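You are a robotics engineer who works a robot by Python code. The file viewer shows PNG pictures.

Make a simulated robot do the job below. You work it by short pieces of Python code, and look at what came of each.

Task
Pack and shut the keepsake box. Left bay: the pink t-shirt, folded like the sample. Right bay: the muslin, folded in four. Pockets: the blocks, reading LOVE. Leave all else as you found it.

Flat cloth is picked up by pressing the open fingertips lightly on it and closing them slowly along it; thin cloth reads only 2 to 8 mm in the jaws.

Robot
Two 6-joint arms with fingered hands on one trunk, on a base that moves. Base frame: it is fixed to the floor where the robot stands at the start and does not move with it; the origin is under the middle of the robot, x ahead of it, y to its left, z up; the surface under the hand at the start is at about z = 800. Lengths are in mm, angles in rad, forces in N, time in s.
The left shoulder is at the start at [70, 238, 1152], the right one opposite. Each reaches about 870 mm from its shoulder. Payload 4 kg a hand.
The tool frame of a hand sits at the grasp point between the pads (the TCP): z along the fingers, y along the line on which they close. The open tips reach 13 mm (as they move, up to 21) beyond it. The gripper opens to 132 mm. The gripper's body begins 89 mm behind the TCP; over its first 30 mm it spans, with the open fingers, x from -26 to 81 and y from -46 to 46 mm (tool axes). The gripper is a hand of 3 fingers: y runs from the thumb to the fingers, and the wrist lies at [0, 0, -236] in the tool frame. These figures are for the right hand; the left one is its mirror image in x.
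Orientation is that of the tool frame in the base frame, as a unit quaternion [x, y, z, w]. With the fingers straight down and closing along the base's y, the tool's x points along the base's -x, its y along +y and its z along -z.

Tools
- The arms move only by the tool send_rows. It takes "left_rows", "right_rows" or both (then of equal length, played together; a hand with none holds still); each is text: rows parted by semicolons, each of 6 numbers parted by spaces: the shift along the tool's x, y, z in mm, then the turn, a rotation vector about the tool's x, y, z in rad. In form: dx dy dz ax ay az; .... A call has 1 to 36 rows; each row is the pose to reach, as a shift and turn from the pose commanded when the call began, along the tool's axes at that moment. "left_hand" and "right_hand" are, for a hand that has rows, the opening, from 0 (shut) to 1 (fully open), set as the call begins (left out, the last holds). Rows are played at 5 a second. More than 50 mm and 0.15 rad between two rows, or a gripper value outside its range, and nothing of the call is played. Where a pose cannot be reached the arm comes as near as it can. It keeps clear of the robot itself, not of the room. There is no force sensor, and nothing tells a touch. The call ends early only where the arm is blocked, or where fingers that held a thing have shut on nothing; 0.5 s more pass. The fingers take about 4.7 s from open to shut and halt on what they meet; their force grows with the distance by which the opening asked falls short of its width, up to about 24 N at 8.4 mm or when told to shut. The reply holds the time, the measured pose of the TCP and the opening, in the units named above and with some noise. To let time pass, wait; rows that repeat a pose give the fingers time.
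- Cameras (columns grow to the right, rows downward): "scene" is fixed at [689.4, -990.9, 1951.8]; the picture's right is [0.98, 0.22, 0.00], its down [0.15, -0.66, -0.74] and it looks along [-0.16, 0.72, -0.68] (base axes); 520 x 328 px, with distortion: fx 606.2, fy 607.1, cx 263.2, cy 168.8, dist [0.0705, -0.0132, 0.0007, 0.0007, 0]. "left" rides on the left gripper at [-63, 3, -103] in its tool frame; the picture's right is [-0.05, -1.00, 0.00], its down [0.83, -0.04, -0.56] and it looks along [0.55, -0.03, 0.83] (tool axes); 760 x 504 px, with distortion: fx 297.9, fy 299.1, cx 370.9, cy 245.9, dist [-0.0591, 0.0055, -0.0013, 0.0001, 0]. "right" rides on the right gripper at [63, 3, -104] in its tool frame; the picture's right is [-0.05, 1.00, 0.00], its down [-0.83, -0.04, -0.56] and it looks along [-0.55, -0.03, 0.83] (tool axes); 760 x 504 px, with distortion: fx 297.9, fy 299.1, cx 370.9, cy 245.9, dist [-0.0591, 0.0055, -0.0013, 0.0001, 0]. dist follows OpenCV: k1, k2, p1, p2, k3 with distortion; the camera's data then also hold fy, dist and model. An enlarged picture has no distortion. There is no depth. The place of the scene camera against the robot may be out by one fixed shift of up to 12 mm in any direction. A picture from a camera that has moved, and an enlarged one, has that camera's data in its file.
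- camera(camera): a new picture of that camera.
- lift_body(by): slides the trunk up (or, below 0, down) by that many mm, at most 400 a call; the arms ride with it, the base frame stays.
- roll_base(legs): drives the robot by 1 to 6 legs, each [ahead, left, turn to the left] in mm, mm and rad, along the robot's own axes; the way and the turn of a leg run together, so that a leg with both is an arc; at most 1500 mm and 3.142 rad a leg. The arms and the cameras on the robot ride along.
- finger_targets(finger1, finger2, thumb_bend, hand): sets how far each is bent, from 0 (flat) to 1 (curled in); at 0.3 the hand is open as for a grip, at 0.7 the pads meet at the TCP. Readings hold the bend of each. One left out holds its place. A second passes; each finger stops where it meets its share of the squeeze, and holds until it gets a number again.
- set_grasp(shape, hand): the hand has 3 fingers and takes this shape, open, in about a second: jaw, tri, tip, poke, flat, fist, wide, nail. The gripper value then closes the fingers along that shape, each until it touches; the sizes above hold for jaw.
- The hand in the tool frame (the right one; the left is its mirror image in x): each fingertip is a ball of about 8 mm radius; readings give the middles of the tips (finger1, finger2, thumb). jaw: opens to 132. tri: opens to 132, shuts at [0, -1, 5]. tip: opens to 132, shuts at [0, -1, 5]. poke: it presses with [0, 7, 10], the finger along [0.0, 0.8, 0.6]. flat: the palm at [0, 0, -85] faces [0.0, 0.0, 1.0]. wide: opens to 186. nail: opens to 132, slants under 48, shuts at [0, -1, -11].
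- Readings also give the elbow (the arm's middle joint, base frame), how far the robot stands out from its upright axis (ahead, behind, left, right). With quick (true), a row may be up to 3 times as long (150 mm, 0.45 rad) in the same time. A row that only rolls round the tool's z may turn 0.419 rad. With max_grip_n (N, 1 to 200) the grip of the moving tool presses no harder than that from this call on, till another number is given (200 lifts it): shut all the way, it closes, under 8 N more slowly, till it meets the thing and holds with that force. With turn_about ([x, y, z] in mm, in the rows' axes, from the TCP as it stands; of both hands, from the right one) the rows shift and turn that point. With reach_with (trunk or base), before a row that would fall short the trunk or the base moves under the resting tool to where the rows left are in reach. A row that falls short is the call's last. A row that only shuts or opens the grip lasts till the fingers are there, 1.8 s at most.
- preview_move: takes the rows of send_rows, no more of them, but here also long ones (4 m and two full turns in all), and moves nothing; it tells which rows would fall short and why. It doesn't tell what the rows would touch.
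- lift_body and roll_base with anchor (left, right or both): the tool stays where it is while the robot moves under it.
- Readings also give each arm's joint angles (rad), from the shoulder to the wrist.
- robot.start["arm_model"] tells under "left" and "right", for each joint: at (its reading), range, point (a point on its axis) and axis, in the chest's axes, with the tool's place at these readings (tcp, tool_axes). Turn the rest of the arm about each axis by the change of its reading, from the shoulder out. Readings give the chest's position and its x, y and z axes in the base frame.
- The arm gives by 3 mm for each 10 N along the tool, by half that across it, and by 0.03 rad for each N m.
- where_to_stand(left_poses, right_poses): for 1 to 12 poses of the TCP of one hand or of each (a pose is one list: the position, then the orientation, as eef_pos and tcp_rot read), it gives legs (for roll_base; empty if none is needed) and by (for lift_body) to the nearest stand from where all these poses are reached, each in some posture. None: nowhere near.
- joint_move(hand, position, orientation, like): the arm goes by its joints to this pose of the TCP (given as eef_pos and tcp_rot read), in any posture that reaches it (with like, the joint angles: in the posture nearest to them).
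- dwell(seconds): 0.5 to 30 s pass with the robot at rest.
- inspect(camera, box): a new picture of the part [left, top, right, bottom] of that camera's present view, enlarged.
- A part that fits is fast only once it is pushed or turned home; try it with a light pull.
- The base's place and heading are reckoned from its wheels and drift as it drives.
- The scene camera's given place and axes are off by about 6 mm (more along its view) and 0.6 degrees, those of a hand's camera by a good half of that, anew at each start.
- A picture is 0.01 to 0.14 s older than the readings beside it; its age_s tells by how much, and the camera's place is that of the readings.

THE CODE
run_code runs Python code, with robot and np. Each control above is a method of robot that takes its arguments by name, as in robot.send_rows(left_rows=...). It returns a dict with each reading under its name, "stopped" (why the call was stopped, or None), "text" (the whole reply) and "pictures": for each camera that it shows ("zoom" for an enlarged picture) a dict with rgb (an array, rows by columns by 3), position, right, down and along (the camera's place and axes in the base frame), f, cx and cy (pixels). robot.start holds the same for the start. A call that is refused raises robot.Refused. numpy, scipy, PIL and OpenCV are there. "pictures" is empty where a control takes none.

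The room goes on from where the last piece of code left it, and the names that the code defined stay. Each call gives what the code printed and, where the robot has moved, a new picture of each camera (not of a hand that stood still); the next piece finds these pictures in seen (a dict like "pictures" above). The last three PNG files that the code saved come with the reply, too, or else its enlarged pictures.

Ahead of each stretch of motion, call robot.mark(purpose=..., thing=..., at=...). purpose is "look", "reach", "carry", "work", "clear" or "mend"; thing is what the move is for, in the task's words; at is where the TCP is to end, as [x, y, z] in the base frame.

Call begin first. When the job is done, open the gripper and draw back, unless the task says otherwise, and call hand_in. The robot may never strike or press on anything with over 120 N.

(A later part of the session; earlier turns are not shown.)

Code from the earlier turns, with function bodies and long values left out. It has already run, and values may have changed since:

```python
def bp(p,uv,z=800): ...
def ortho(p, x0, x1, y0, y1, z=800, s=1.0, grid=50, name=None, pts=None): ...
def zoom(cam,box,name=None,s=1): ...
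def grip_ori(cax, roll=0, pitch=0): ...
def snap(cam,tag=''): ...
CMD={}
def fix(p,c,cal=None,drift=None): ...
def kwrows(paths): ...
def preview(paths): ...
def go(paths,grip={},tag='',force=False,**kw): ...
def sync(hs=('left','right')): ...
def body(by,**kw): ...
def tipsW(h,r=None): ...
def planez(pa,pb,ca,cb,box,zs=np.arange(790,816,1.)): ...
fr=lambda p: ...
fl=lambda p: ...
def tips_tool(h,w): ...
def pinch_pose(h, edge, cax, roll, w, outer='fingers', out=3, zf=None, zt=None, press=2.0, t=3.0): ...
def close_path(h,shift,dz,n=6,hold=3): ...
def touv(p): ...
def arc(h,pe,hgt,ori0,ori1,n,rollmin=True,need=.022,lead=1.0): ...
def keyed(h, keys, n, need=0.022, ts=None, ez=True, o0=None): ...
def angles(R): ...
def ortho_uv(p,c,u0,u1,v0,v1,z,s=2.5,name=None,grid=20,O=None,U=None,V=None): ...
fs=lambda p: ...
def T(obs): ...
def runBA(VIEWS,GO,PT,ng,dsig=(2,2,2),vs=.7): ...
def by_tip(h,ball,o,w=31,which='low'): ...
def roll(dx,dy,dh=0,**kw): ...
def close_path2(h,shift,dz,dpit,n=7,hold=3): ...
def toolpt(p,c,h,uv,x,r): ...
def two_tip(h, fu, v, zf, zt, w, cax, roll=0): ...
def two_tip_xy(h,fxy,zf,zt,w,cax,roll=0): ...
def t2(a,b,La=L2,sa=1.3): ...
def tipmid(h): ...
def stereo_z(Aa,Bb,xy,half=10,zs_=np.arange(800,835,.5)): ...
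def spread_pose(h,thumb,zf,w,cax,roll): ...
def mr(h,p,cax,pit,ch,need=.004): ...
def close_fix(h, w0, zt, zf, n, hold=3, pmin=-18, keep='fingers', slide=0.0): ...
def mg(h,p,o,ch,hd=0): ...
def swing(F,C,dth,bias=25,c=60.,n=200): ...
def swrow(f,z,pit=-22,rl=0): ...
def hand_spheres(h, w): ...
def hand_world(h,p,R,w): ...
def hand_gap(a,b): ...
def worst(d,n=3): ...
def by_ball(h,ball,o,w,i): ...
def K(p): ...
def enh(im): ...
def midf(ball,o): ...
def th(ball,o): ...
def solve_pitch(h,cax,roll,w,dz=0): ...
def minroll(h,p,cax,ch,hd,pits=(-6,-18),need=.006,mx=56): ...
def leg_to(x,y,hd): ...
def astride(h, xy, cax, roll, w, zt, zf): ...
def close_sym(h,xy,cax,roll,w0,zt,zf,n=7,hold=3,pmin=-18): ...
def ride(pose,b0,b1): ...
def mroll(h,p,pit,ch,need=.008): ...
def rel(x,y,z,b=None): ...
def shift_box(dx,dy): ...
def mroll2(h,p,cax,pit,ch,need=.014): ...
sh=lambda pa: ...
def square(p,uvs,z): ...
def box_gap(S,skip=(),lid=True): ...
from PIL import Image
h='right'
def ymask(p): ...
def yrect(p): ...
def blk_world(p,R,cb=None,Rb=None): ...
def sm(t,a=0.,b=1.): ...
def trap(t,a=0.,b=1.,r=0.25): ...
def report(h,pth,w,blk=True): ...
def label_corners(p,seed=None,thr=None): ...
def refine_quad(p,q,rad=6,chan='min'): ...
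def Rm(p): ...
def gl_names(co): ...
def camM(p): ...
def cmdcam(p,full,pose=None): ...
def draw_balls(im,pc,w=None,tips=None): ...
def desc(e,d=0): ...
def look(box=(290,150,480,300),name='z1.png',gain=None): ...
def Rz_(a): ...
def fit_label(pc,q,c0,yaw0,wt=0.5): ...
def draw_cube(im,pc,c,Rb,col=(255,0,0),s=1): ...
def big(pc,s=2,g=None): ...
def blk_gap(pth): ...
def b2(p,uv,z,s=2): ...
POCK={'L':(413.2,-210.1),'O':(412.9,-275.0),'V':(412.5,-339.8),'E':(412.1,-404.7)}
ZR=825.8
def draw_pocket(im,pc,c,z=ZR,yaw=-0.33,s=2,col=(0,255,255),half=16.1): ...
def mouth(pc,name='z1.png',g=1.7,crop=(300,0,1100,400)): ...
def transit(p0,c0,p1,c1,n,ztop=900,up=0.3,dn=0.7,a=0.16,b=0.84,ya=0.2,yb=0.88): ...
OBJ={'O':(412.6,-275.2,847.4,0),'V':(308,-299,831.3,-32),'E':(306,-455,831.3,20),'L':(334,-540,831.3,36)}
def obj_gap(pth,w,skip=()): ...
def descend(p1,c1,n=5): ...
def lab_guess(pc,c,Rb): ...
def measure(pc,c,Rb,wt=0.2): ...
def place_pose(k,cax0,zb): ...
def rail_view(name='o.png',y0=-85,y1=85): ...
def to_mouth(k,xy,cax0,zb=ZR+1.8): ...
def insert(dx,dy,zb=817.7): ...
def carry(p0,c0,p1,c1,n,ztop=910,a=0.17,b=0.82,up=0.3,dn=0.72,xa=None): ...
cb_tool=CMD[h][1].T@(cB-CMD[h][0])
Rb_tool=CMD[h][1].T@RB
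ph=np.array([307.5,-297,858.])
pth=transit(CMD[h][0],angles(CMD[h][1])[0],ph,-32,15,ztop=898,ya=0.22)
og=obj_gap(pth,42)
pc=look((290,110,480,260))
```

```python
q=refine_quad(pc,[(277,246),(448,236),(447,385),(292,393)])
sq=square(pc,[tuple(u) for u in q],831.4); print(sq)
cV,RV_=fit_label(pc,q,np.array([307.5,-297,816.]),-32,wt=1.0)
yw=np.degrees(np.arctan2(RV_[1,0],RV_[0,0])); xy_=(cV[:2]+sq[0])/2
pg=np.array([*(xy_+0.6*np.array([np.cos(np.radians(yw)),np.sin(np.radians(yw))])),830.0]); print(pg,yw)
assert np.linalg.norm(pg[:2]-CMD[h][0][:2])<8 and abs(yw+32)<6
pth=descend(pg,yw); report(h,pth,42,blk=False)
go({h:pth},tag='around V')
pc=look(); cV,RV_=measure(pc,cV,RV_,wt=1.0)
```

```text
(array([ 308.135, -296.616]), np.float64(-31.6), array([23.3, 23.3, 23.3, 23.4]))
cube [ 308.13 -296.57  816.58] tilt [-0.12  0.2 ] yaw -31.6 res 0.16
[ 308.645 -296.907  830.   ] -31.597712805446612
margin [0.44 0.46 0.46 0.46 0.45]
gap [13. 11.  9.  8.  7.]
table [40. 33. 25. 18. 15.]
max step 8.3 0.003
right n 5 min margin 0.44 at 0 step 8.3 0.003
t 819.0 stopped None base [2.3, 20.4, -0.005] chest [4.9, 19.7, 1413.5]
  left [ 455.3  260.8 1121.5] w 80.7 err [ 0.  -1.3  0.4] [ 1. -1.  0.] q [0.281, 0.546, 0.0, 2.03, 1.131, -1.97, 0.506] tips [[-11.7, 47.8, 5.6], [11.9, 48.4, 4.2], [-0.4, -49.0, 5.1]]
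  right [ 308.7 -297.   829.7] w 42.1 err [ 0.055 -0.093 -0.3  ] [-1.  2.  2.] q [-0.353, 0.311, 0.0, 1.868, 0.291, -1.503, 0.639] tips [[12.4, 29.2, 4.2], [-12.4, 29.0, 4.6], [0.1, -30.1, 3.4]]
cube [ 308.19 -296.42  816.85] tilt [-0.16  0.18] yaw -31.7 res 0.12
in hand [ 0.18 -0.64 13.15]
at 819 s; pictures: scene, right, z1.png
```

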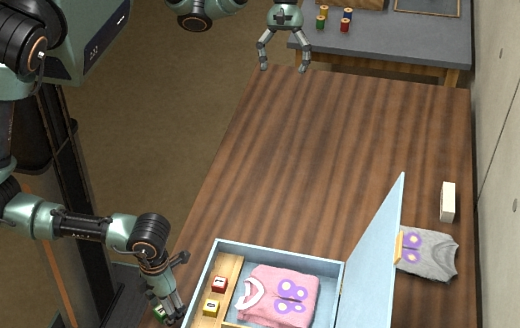

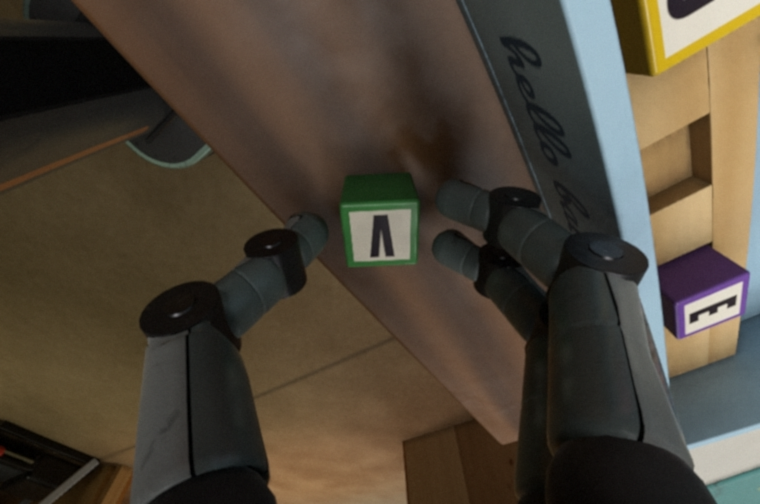

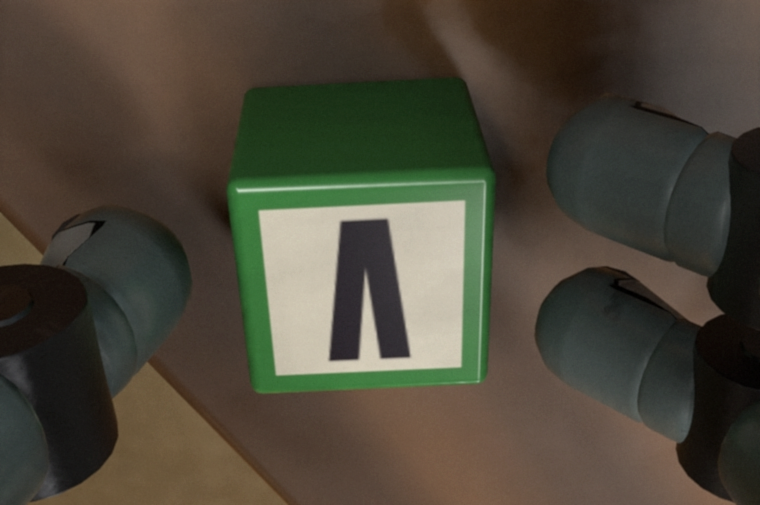

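```python
go({h:[CMD[h]]*2},{h:0},tag='shut',max_grip_n=15)
pc=look(); cB,RB=measure(pc,cV,RV_)
cb_tool=CMD[h][1].T@(cB-CMD[h][0]); Rb_tool=CMD[h][1].T@RB
POCK['V']=(412.4,-339.3)
ph,cp=place_pose('V',90,ZR+8); print(ph,cp)
def carry2(p0,c0,p1,c1,n,ztop=910):
    out=[]
    for i in range(1,n+1):
        t=i/n; s=sm(t,0.2,0.76)
        z=p0[2]+(ztop-p0[2])*sm(t,0,0.36)+(p1[2]-ztop)*sm(t,0.68,1.0)
        out.append((np.array([*(p0[:2]+(p1[:2]-p0[:2])*s),z]),grip_ori(c0+(c1-c0)*trap(t,0.03,0.82,0.15),0,0)))
    return out
pth=carry2(CMD[h][0],yw,ph,cp,22); report(h,pth,26); print(blk_gap(pth),obj_gap(pth,26,skip='V'))
```

```text
right n 2 min margin 0.453 at 0 step 0.0 0.0
t 820.4 stopped None base [2.3, 20.4, -0.005] chest [4.9, 19.6, 1413.5]
  left [ 455.3  260.7 1121.5] w 80.7 err [ 0.  -1.4  0.4] [ 1. -1.  0.] q [0.281, 0.546, 0.0, 2.03, 1.131, -1.97, 0.506] tips [[-11.7, 47.8, 5.6], [11.9, 48.4, 4.2], [-0.4, -49.0, 5.1]]
  right [ 308.6 -297.   829.9] w 25.7 err [-0.045 -0.093 -0.1  ] [-1.  2.  2.] q [-0.353, 0.311, 0.0, 1.869, 0.291, -1.503, 0.639] tips [[12.3, 23.1, 4.4], [-12.5, 21.6, 4.8], [0.3, -19.6, 3.7]]
cube [ 313.75 -294.15  823.01] tilt [ -1.28 -12.17] yaw -23.67 res 3.45
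in hand [5.02 2.9  6.99]
[ 418.16  -345.812  855.448] 82.1656589817963
margin [0.46 0.47 0.44 0.4  0.36 0.33 0.3  0.29 0.29 0.28 0.28 0.28 0.28 0.28 0.28 0.29 0.31 0.34 0.37 0.38 0.37 0.37]
gap [13. 15. 18. 25. 35. 39. 39. 36. 32. 32. 32. 33. 33. 35. 39. 39. 33. 25. 21. 18. 13. 12.]
table [19. 28. 41. 56. 71. 84. 92. 95. 95. 95. 95. 95. 95. 95. 95. 92. 84. 74. 62. 52. 44. 41.]
blk [ 6. 16. 29. 44. 58. 71. 80. 83. 83. 83. 83. 83. 83. 83. 83. 80. 72. 61. 50. 39. 31. 28.]
max step 14.9 0.134
[37. 37. 38. 41. 42. 38. 33. 27. 21. 20. 20. 20. 20. 20. 22. 22. 18. 16. 16. 14.  7.  4.] [43. 44. 48. 55. 65. 69. 70. 67. 61. 57. 53. 52. 53. 54. 55. 51. 43. 33. 24. 16. 12. 11.]
at 820 s; pictures: scene, right, z1.png
```

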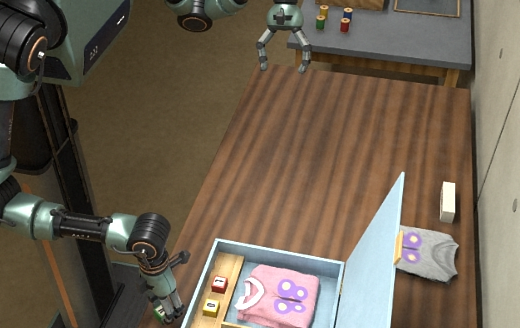

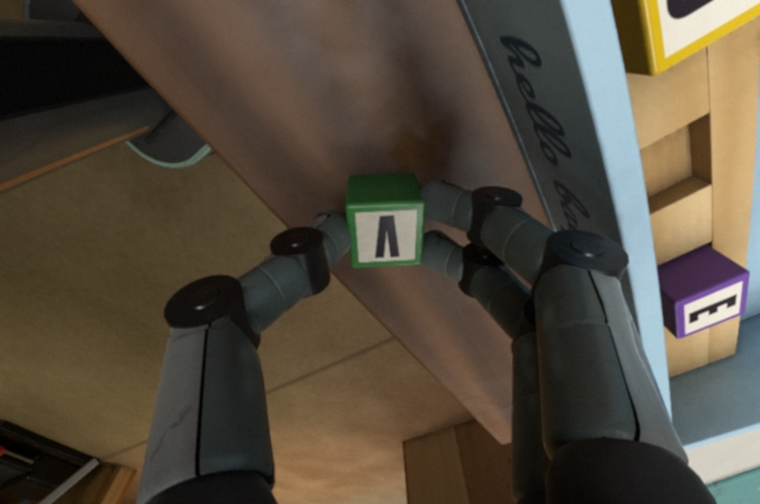

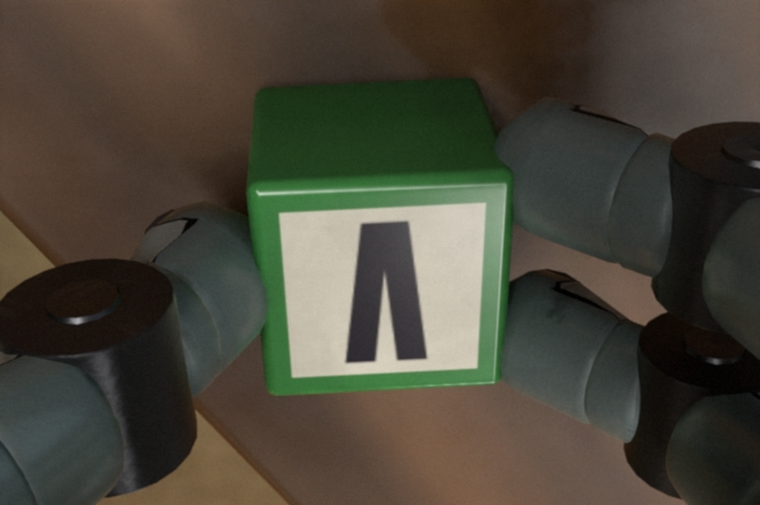

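```python
q=refine_quad(pc,[(279,212),(486,202),(478,368),(292,378)])
cB,RB=fit_label(pc,q,cV,-31.7,wt=0.2)
cb_tool=CMD[h][1].T@(cB-CMD[h][0]); Rb_tool=CMD[h][1].T@RB; print(cb_tool)
ph,cp=place_pose('V',90,ZR+8); print(ph,cp)
pth=carry2(CMD[h][0],yw,ph,cp,22); report(h,pth,26); print(blk_gap(pth),obj_gap(pth,26,skip='V'))
pe_,_=place_pose('V',90,817.7); print([(w_,obj_gap([(pe_,grip_ori(cp,0,0))],w_,skip='V')) for w_ in (26,36,39)])
im=big(pc); draw_cube(im,pc,cB,RB,s=2); Image.fromarray(im).save('z1.png')
```

```text
cube [ 309.61 -297.45  817.12] tilt [1.06 1.33] yaw -32.45 res 0.08
[ 0.044  1.107 12.885]
[ 412.506 -339.964  861.678] 90.5187683489599
margin [0.46 0.47 0.44 0.4  0.36 0.33 0.3  0.29 0.29 0.28 0.28 0.28 0.28 0.27 0.27 0.28 0.3  0.32 0.35 0.38 0.39 0.38]
gap [13. 15. 18. 25. 35. 39. 39. 36. 33. 32. 32. 32. 33. 34. 36. 35. 28. 20. 14. 11. 11. 11.]
table [19. 28. 41. 56. 71. 84. 92. 95. 95. 95. 95. 95. 95. 95. 95. 92. 86. 76. 66. 56. 50. 47.]
blk [ 4. 13. 26. 41. 56. 69. 77. 80. 80. 80. 80. 80. 80. 80. 80. 77. 71. 61. 51. 41. 35. 32.]
max step 14.9 0.144
[42. 43. 43. 44. 45. 43. 37. 28. 20. 17. 17. 17. 17. 17. 19. 20. 17. 16. 16. 16. 10.  7.] [43. 44. 48. 55. 65. 70. 71. 67. 61. 57. 54. 52. 52. 53. 54. 53. 46. 38. 30. 24. 20. 19.]
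[(26, array([11.])), (36, array([8.])), (39, array([7.]))]
at 820 s; pictures: z1.png
```

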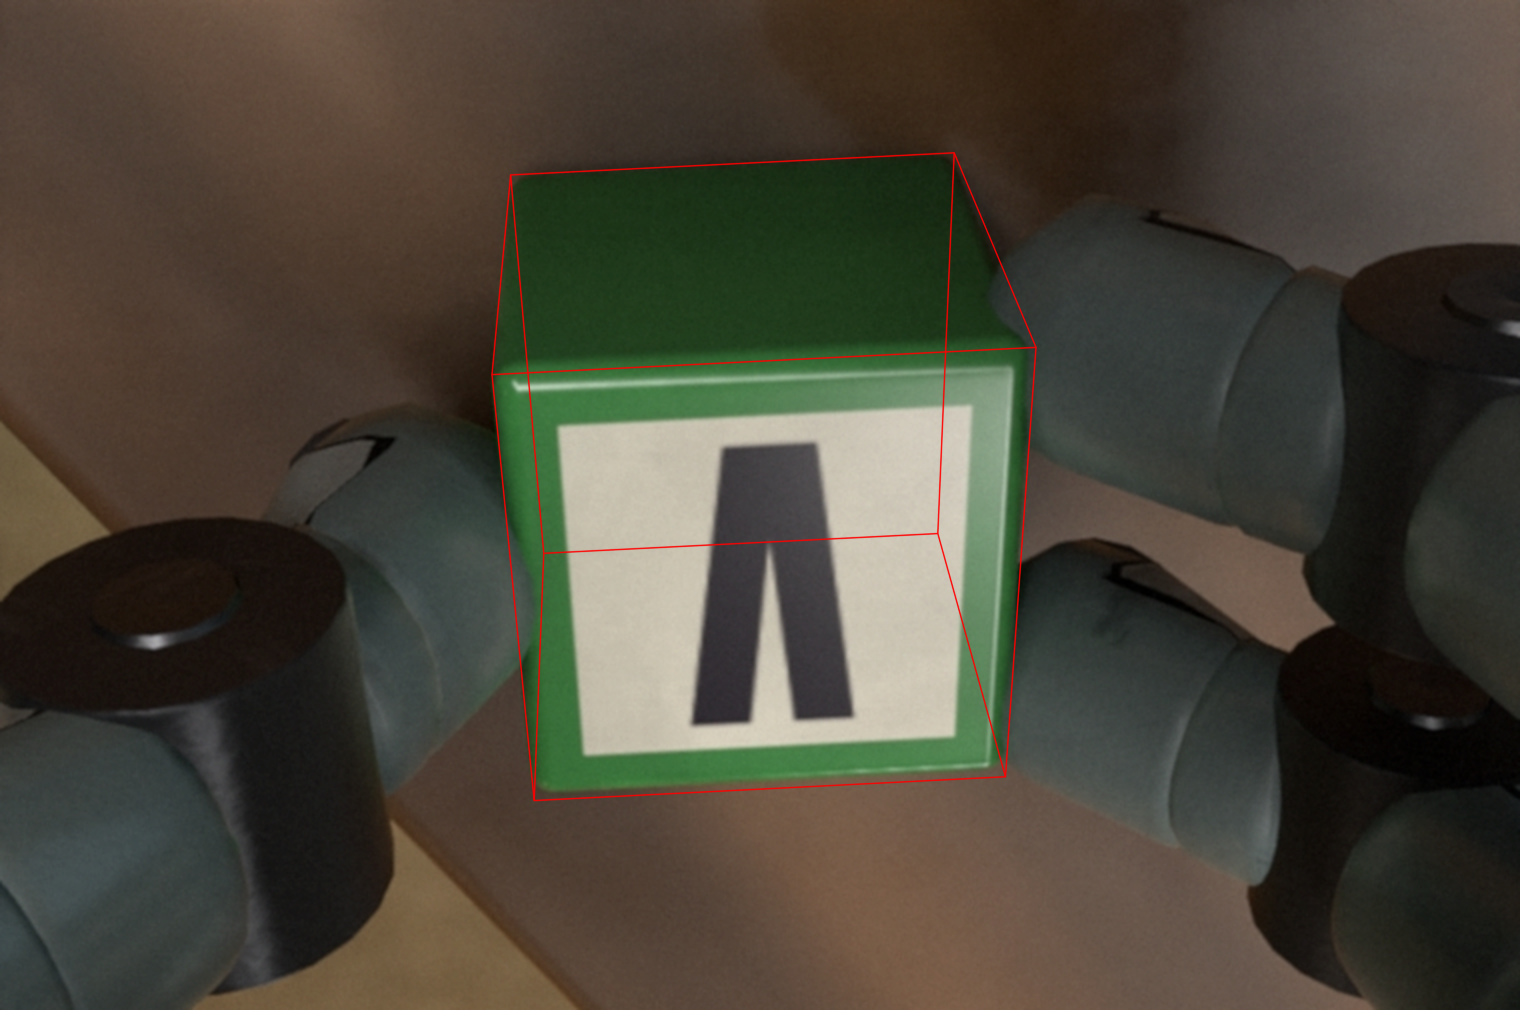

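```python
robot.mark(purpose="carry", thing="V block", at=[412,-340,846])
go({h:pth},tag='carry V')
pc=look(); cB,RB=measure(pc,CMD[h][0]+CMD[h][1]@cb_tool,CMD[h][1]@Rb_tool)
cb_tool=CMD[h][1].T@(cB-CMD[h][0]); Rb_tool=CMD[h][1].T@RB
bt=mouth(pc,g=1.5)
pw=rail_view()
```

```text
right n 22 min margin 0.274 at 13 step 14.9 0.144
t 825.1 stopped None base [2.3, 20.4, -0.005] chest [5.5, 19.4, 1413.5]
  left [ 455.3  260.6 1121.5] w 80.7 err [ 0.  -1.5  0.4] [ 1. -1.  0.] q [0.281, 0.548, 0.0, 2.032, 1.133, -1.969, 0.508] tips [[-11.7, 47.8, 5.6], [11.9, 48.4, 4.2], [-0.4, -49.0, 5.1]]
  right [ 412.6 -340.3  861.8] w 25.0 err [ 0.094 -0.336  0.122] [-0.  4. -3.] q [-0.026, 0.379, 0.0, 1.639, 0.377, -1.609, -1.555] tips [[11.3, 22.8, 5.8], [-12.5, 21.6, 4.8], [-0.1, -19.9, 4.4]]
cube [ 412.38 -339.1   848.64] tilt [-1.04  0.25] yaw 89.66 res 0.03
in hand [ 0.11  0.87 13.04]
bottom [ 412.318 -339.368  833.645]
at 825 s; pictures: scene, right, z1.png, tmp.png, o.png
```

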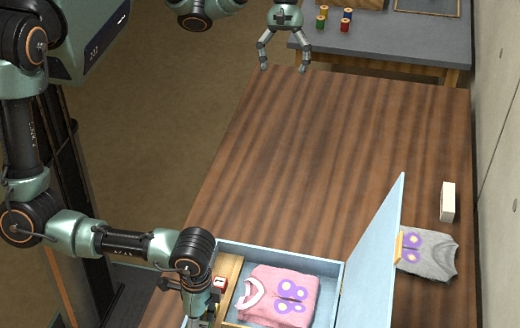

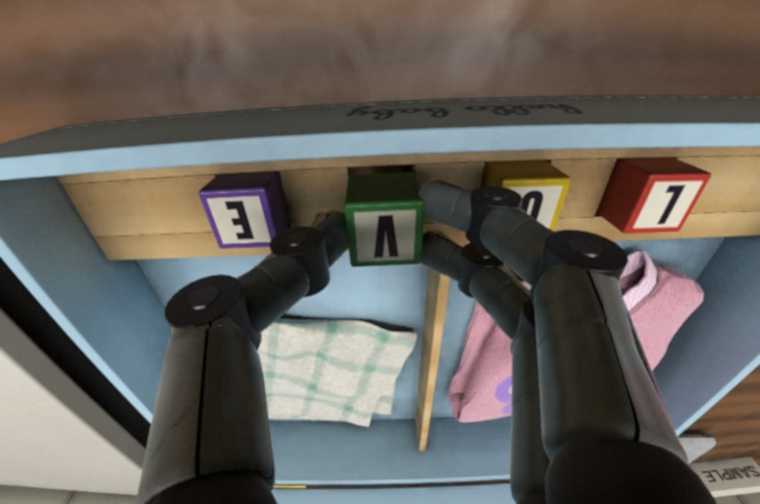

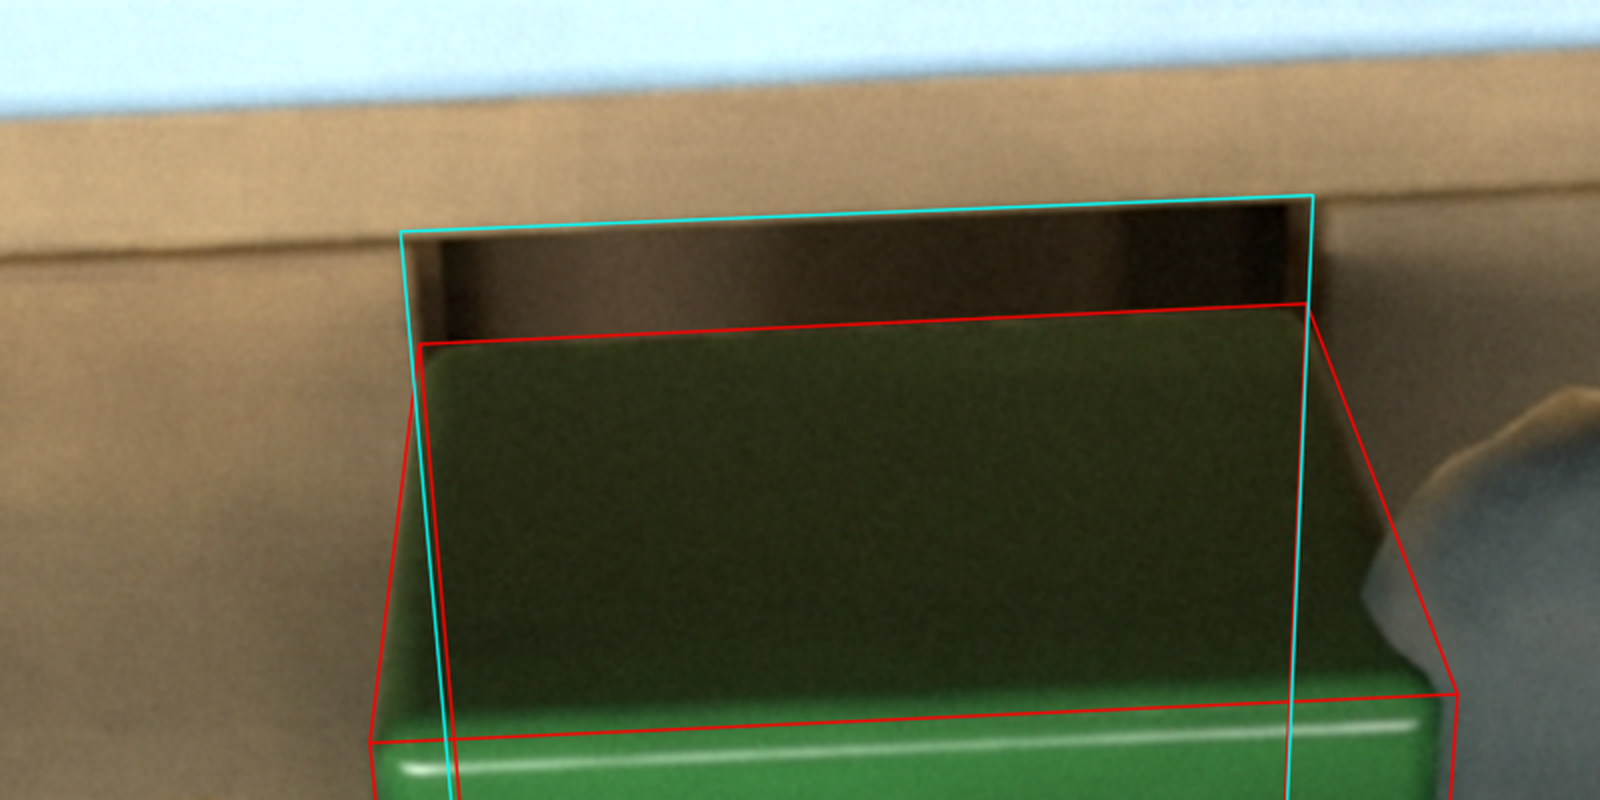

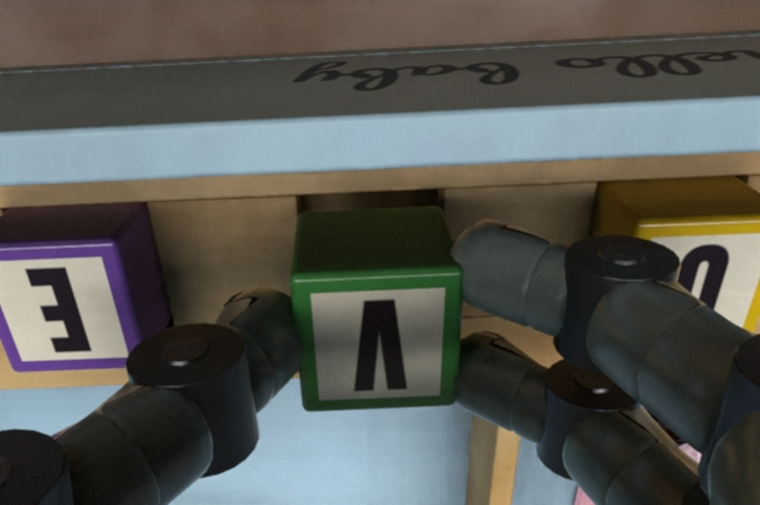

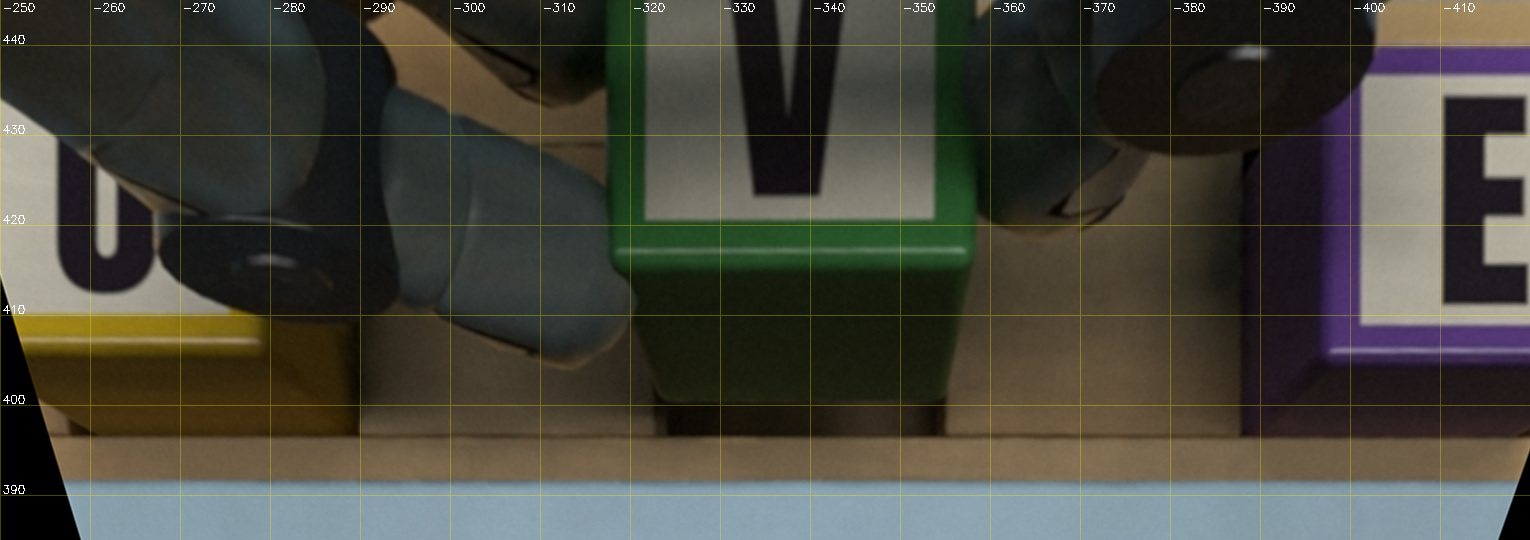

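```python
pc=to_mouth('V',(412.4,-339.15),90)
```

```text
right n 4 min margin 0.378 at 3 step 2.1 0.0
t 826.1 stopped None base [2.3, 20.4, -0.005] chest [5.5, 19.5, 1413.5]
  left [ 455.3  260.6 1121.5] w 80.7 err [ 0.  -1.5  0.4] [ 1. -1.  0.] q [0.281, 0.548, 0.0, 2.032, 1.133, -1.969, 0.508] tips [[-11.7, 47.8, 5.6], [11.9, 48.4, 4.2], [-0.4, -49.0, 5.1]]
  right [ 412.5 -339.3  855.8] w 25.0 err [-0.088  0.446  0.167] [-0.  2. -3.] q [-0.026, 0.37, 0.0, 1.621, 0.37, -1.593, -1.56] tips [[11.3, 22.8, 5.8], [-12.5, 21.6, 4.8], [-0.1, -19.9, 4.4]]
bottom [ 412.4  -339.15  827.6 ]
at 826 s; pictures: scene, right, z1.png
```

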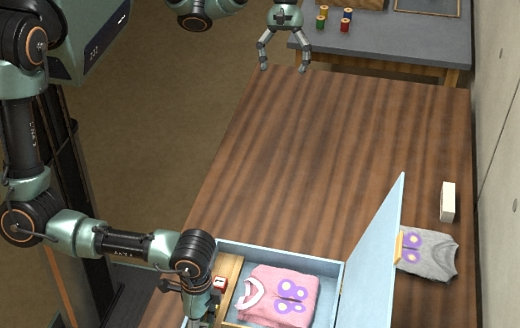

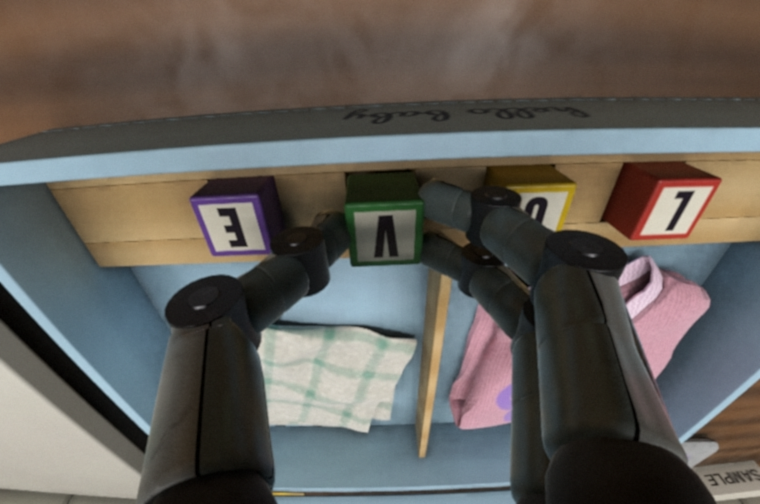

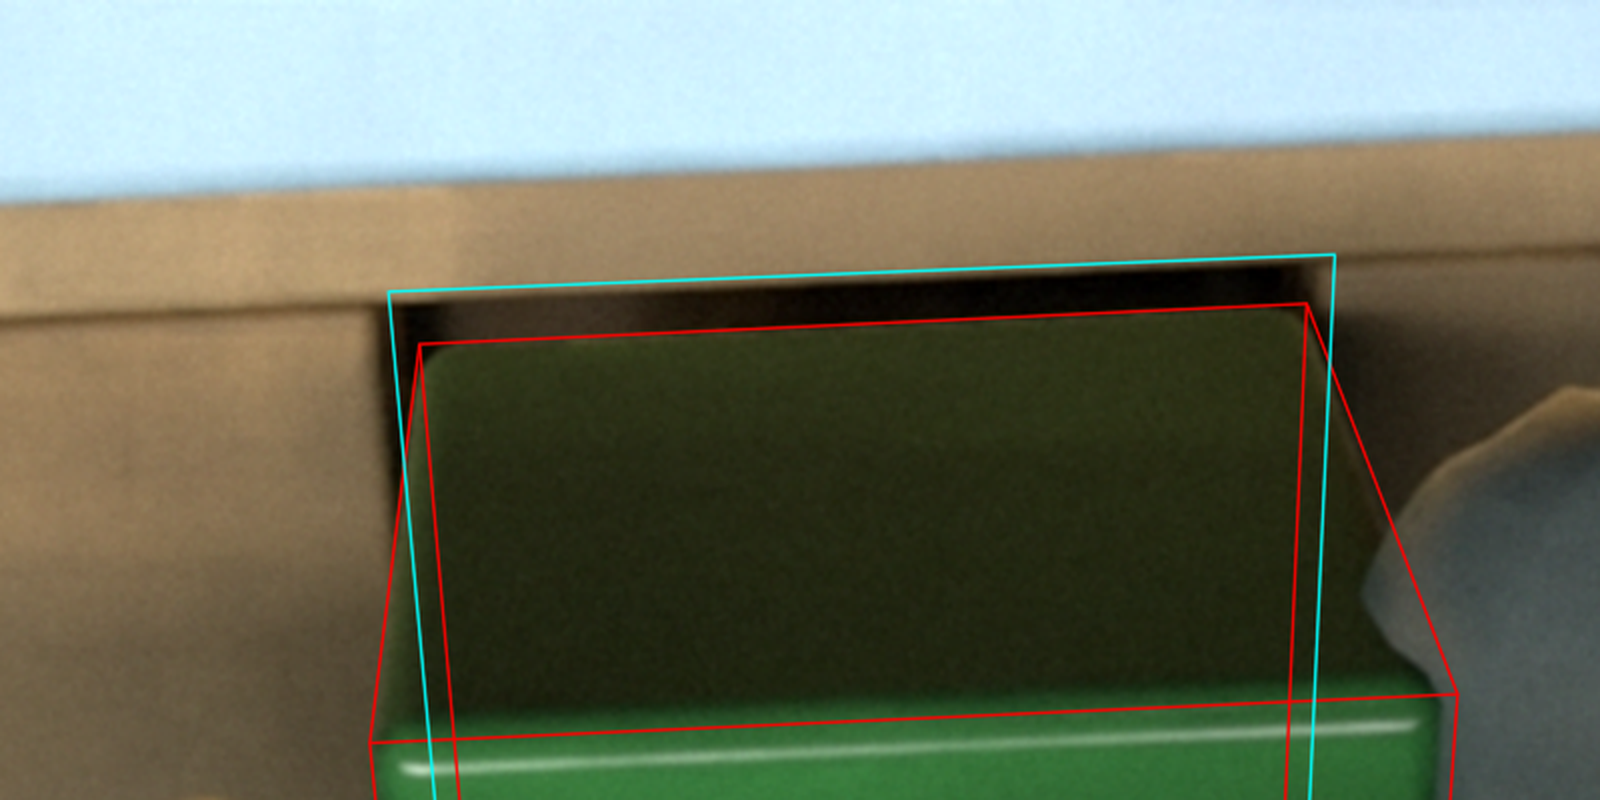

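```python
pc=insert(0.1,-0.1)
```

```text
right n 6 min margin 0.369 at 4 step 2.4 0.0
t 827.5 stopped None base [2.3, 20.4, -0.005] chest [5.5, 19.5, 1413.5]
  left [ 455.3  260.6 1121.5] w 80.7 err [ 0.  -1.5  0.4] [ 1. -1.  0.] q [0.281, 0.548, 0.0, 2.032, 1.133, -1.969, 0.508] tips [[-11.7, 47.8, 5.6], [11.9, 48.4, 4.2], [-0.4, -49.0, 5.1]]
  right [ 413. -340.  846.] w 25.0 err [ 0.312 -0.154  0.267] [-0.  2. -3.] q [-0.021, 0.36, 0.0, 1.588, 0.358, -1.566, -1.574] tips [[11.3, 22.8, 5.8], [-12.5, 21.6, 4.8], [-0.1, -19.9, 4.4]]
cube [ 412.57 -338.97  832.71] tilt [-1.    0.22] yaw 89.66 res 0.05
in hand [ 0.11  0.87 13.02]
was [ 0.114  0.868 13.036]
at 828 s; pictures: scene, right, z1.png
```

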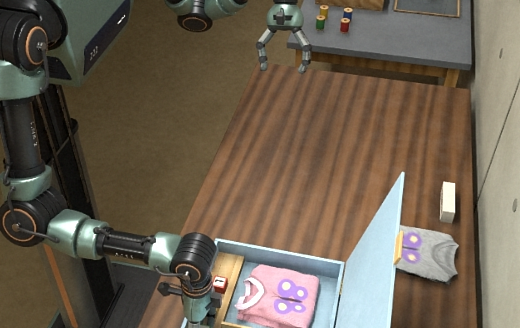

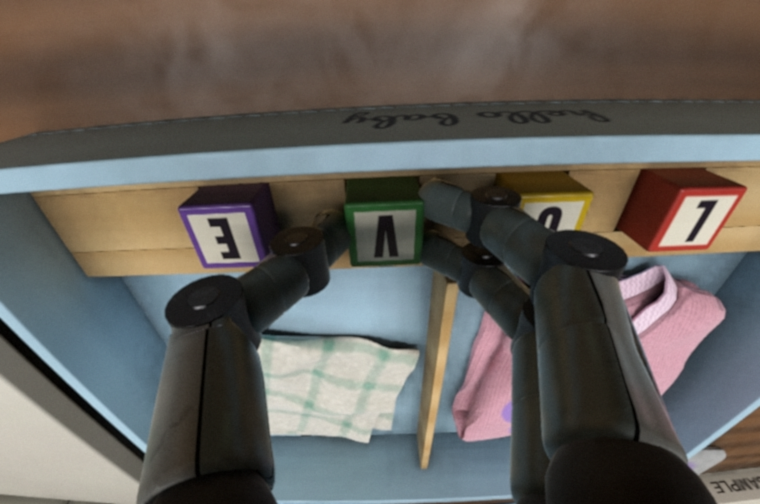

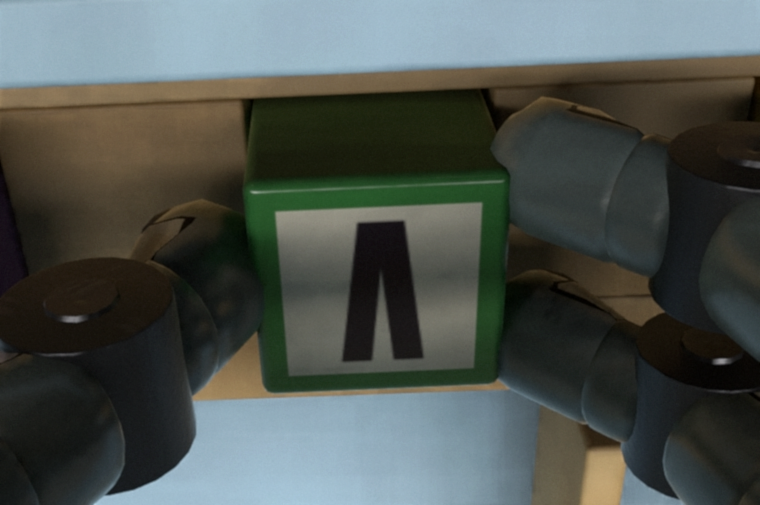

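```python
robot.mark(purpose="clear", thing="V block", at=[413,-340,846])
go({h:[CMD[h]]},{h:39},tag='release')
pc=look(); c_,R_=measure(pc,CMD[h][0]+CMD[h][1]@cb_tool,CMD[h][1]@Rb_tool,wt=1)
OBJ['V']=(412.5,-339.2,847.4,0)
zs=zoom('scene',[370,215,430,275],'z2.png',2)
zs2=zoom('scene',[320,160,440,328],'z3.png',2)
```

```text
right n 1 min margin 0.369 at 0 step 0.0 0.0
t 828.7 stopped None base [2.3, 20.4, -0.005] chest [5.5, 19.5, 1413.5]
  left [ 455.3  260.6 1121.5] w 80.7 err [ 0.  -1.5  0.4] [ 1. -1.  0.] q [0.281, 0.548, 0.0, 2.032, 1.133, -1.969, 0.508] tips [[-11.7, 47.8, 5.6], [11.9, 48.4, 4.2], [-0.4, -49.0, 5.1]]
  right [ 412.7 -339.9  846. ] w 39.0 err [ 0.012 -0.054  0.267] [-0.  2. -3.] q [-0.021, 0.36, 0.0, 1.588, 0.358, -1.566, -1.573] tips [[12.1, 27.7, 4.7], [-12.0, 27.8, 4.8], [0.0, -28.3, 4.5]]
cube [ 412.66 -338.97  832.45] tilt [-0.06 -0.28] yaw 89.65 res 0.1
in hand [ 0.02  0.88 13.28]
at 829 s; pictures: scene, right, z1.png, z2.png, z3.png
```

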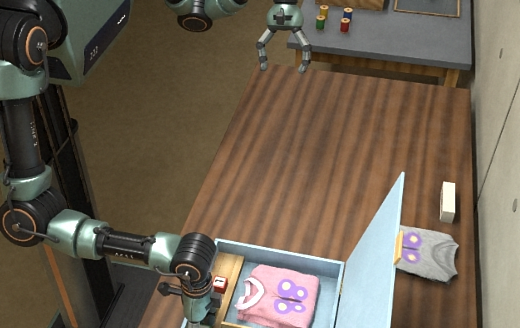

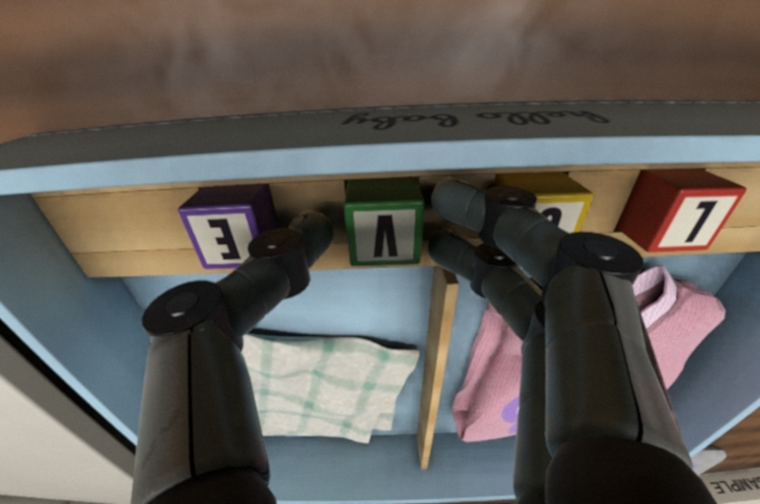

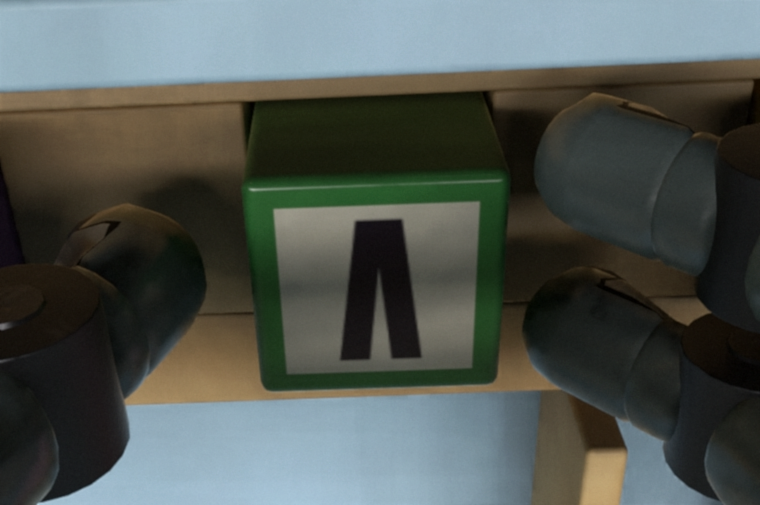

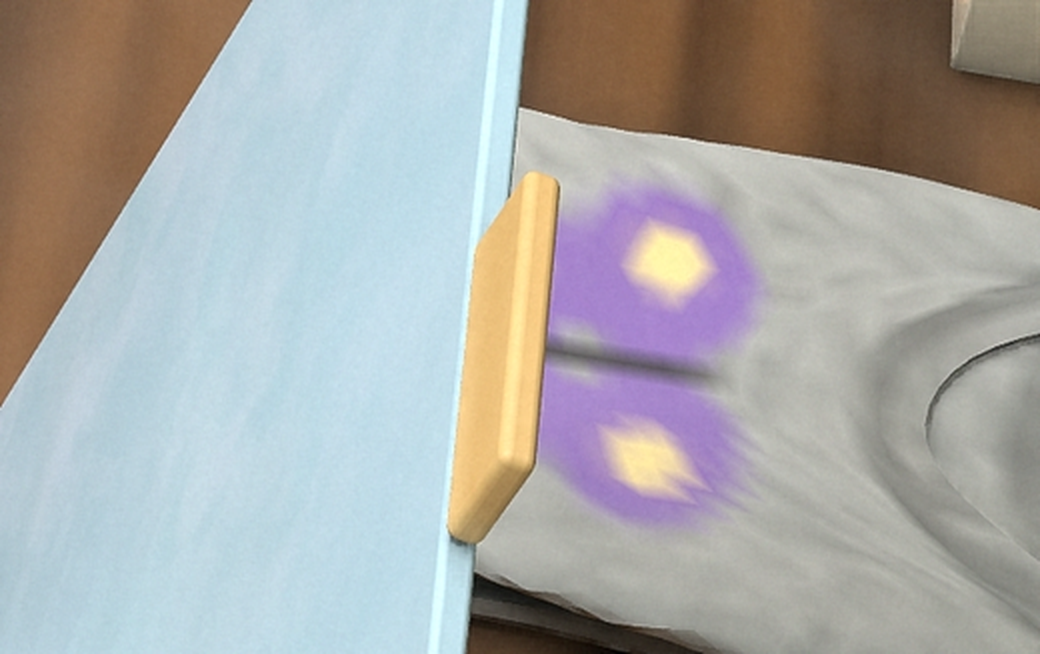

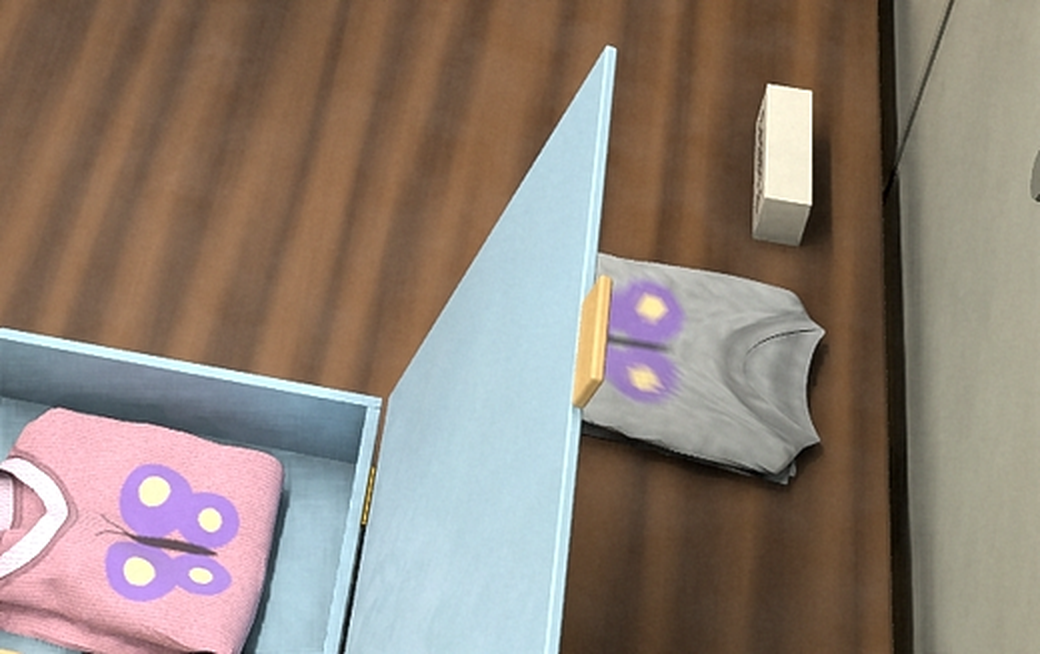

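```python
sc_=snap('scene'); scf=fix(sc_,'scene'); zsf=fix(zs,'scene'); zs2f=fix(zs2,'scene')
zb_=zoom('scene',[190,225,270,305],'z2.png',2); zbf=fix(zb_,'scene')
full=snap('right'); fc=cmdcam(full,full)
ortho(fc,360,400,-480,-150,z=864.5,s=4.5,grid=10,name='o.png')
ortho(fc,620,720,-480,-150,z=864.5,s=4.5,grid=10,name='o2.png')
print('back-left inner/outer top corner',b2(zs2f,(365,404),864.5),b2(zs2f,(382,398),864.5))
```

```text
back-left inner/outer top corner [ 667.231 -107.92 ] [ 676.326 -101.252]
at 829 s; pictures: z2.png, o.png, o2.png
```

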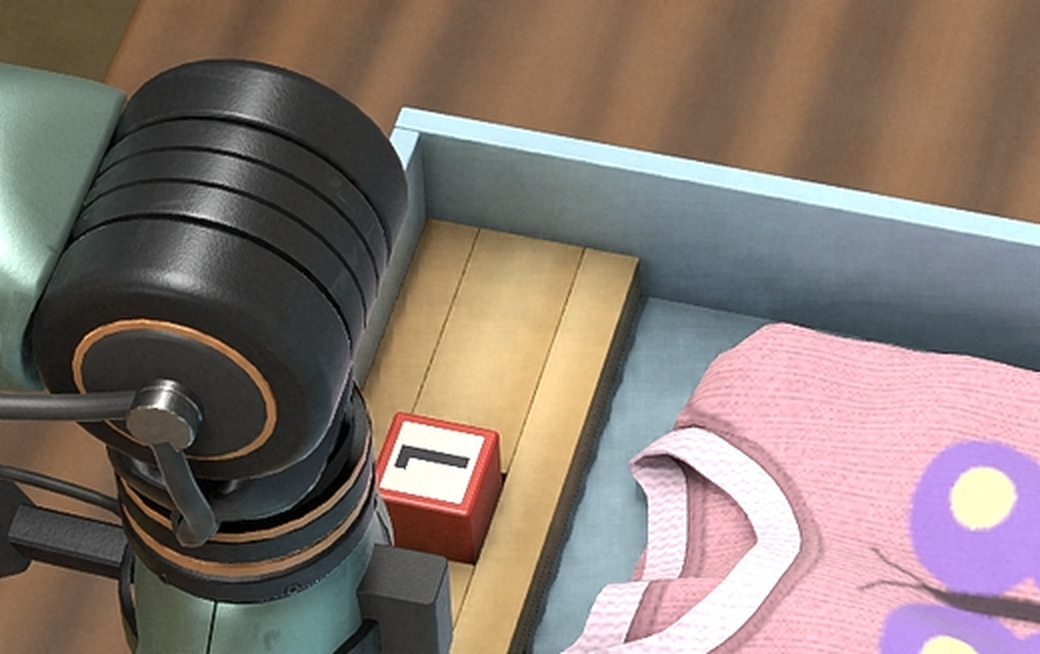

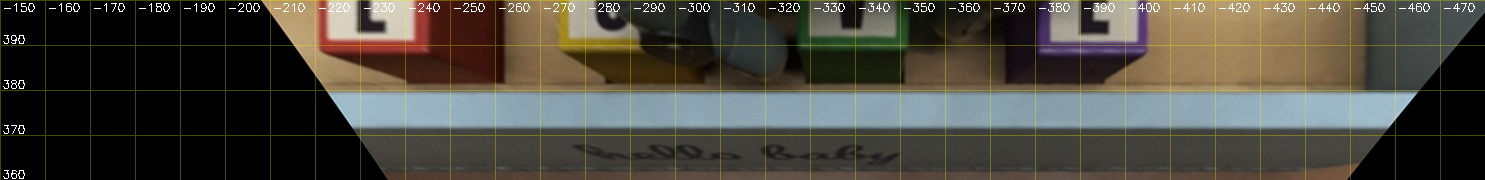

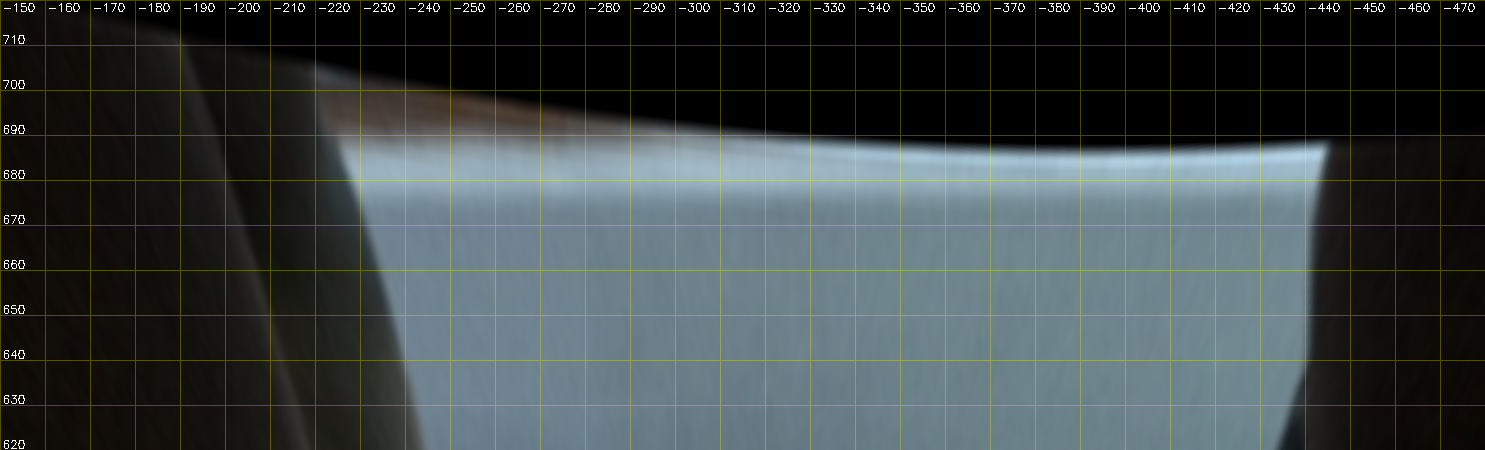

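```python
print('L top centre',b2(zbf,(431,463),847.4),'should be 413.4,-210.5')
for z in (864.5,866.5): print(z,'front-left',b2(zbf,(403,108),z),'back-left',b2(zs2f,(382,398),z))
def ray2(p,uv,s=2):
    a=np.array(bp(p,((uv[0]-.5)/s,(uv[1]-.5)/s),800)).ravel(); o=np.array(p['position']); d=a-o; return o,d/np.linalg.norm(d)
def at_y(p,uv,y):
    o,d=ray2(p,uv); return o+d*(y-o[1])/d[1]
for y in (-101,-103):
    print(y,'lid top inner/outer',at_y(zs2f,(607,46),y),at_y(zs2f,(616,48),y),'lid foot',at_y(zs2f,(391,400),y))
for a in (30,35,40):
    print(a,'tip inner',at_y(zsf,(527,172),-305+a),at_y(zsf,(499,462),-305-a),'outer',at_y(zsf,(560,179),-305+a),at_y(zsf,(535,467),-305-a),'root',at_y(zsf,(477,247),-305+a),at_y(zsf,(447,530),-305-a))
```

```text
L top centre [ 408.321 -207.413] should be 413.4,-210.5
864.5 front-left [ 370.026 -100.194] back-left [ 676.326 -101.252]
866.5 front-left [ 370.607 -101.838] back-left [ 676.348 -102.894]
-101 lid top inner/outer [ 759.813 -101.    1162.603] [ 764.271 -101.    1162.196] lid foot [ 681.635 -101.     863.846]
-103 lid top inner/outer [ 759.655 -103.    1164.377] [ 764.103 -103.    1163.971] lid foot [ 681.65  -103.     866.283]
30 tip inner [ 764.195 -275.    1184.088] [ 763.614 -335.    1184.862] outer [ 769.327 -275.    1183.765] [ 768.882 -335.    1185.159] root [ 759.319 -275.    1165.105] [ 758.494 -335.    1167.324]
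35 tip inner [ 764.715 -270.    1178.739] [ 763.052 -340.    1190.685] outer [ 769.882 -270.    1178.414] [ 768.28 -340.   1190.98] root [ 759.805 -270.    1159.627] [ 757.97  -340.    1173.279]
40 tip inner [ 765.234 -265.    1173.391] [ 762.49  -345.    1196.509] outer [ 770.437 -265.    1173.064] [ 767.679 -345.    1196.801] root [ 760.292 -265.    1154.148] [ 757.447 -345.    1179.234]
at 829 s; pictures: none, as the robot has not moved
```

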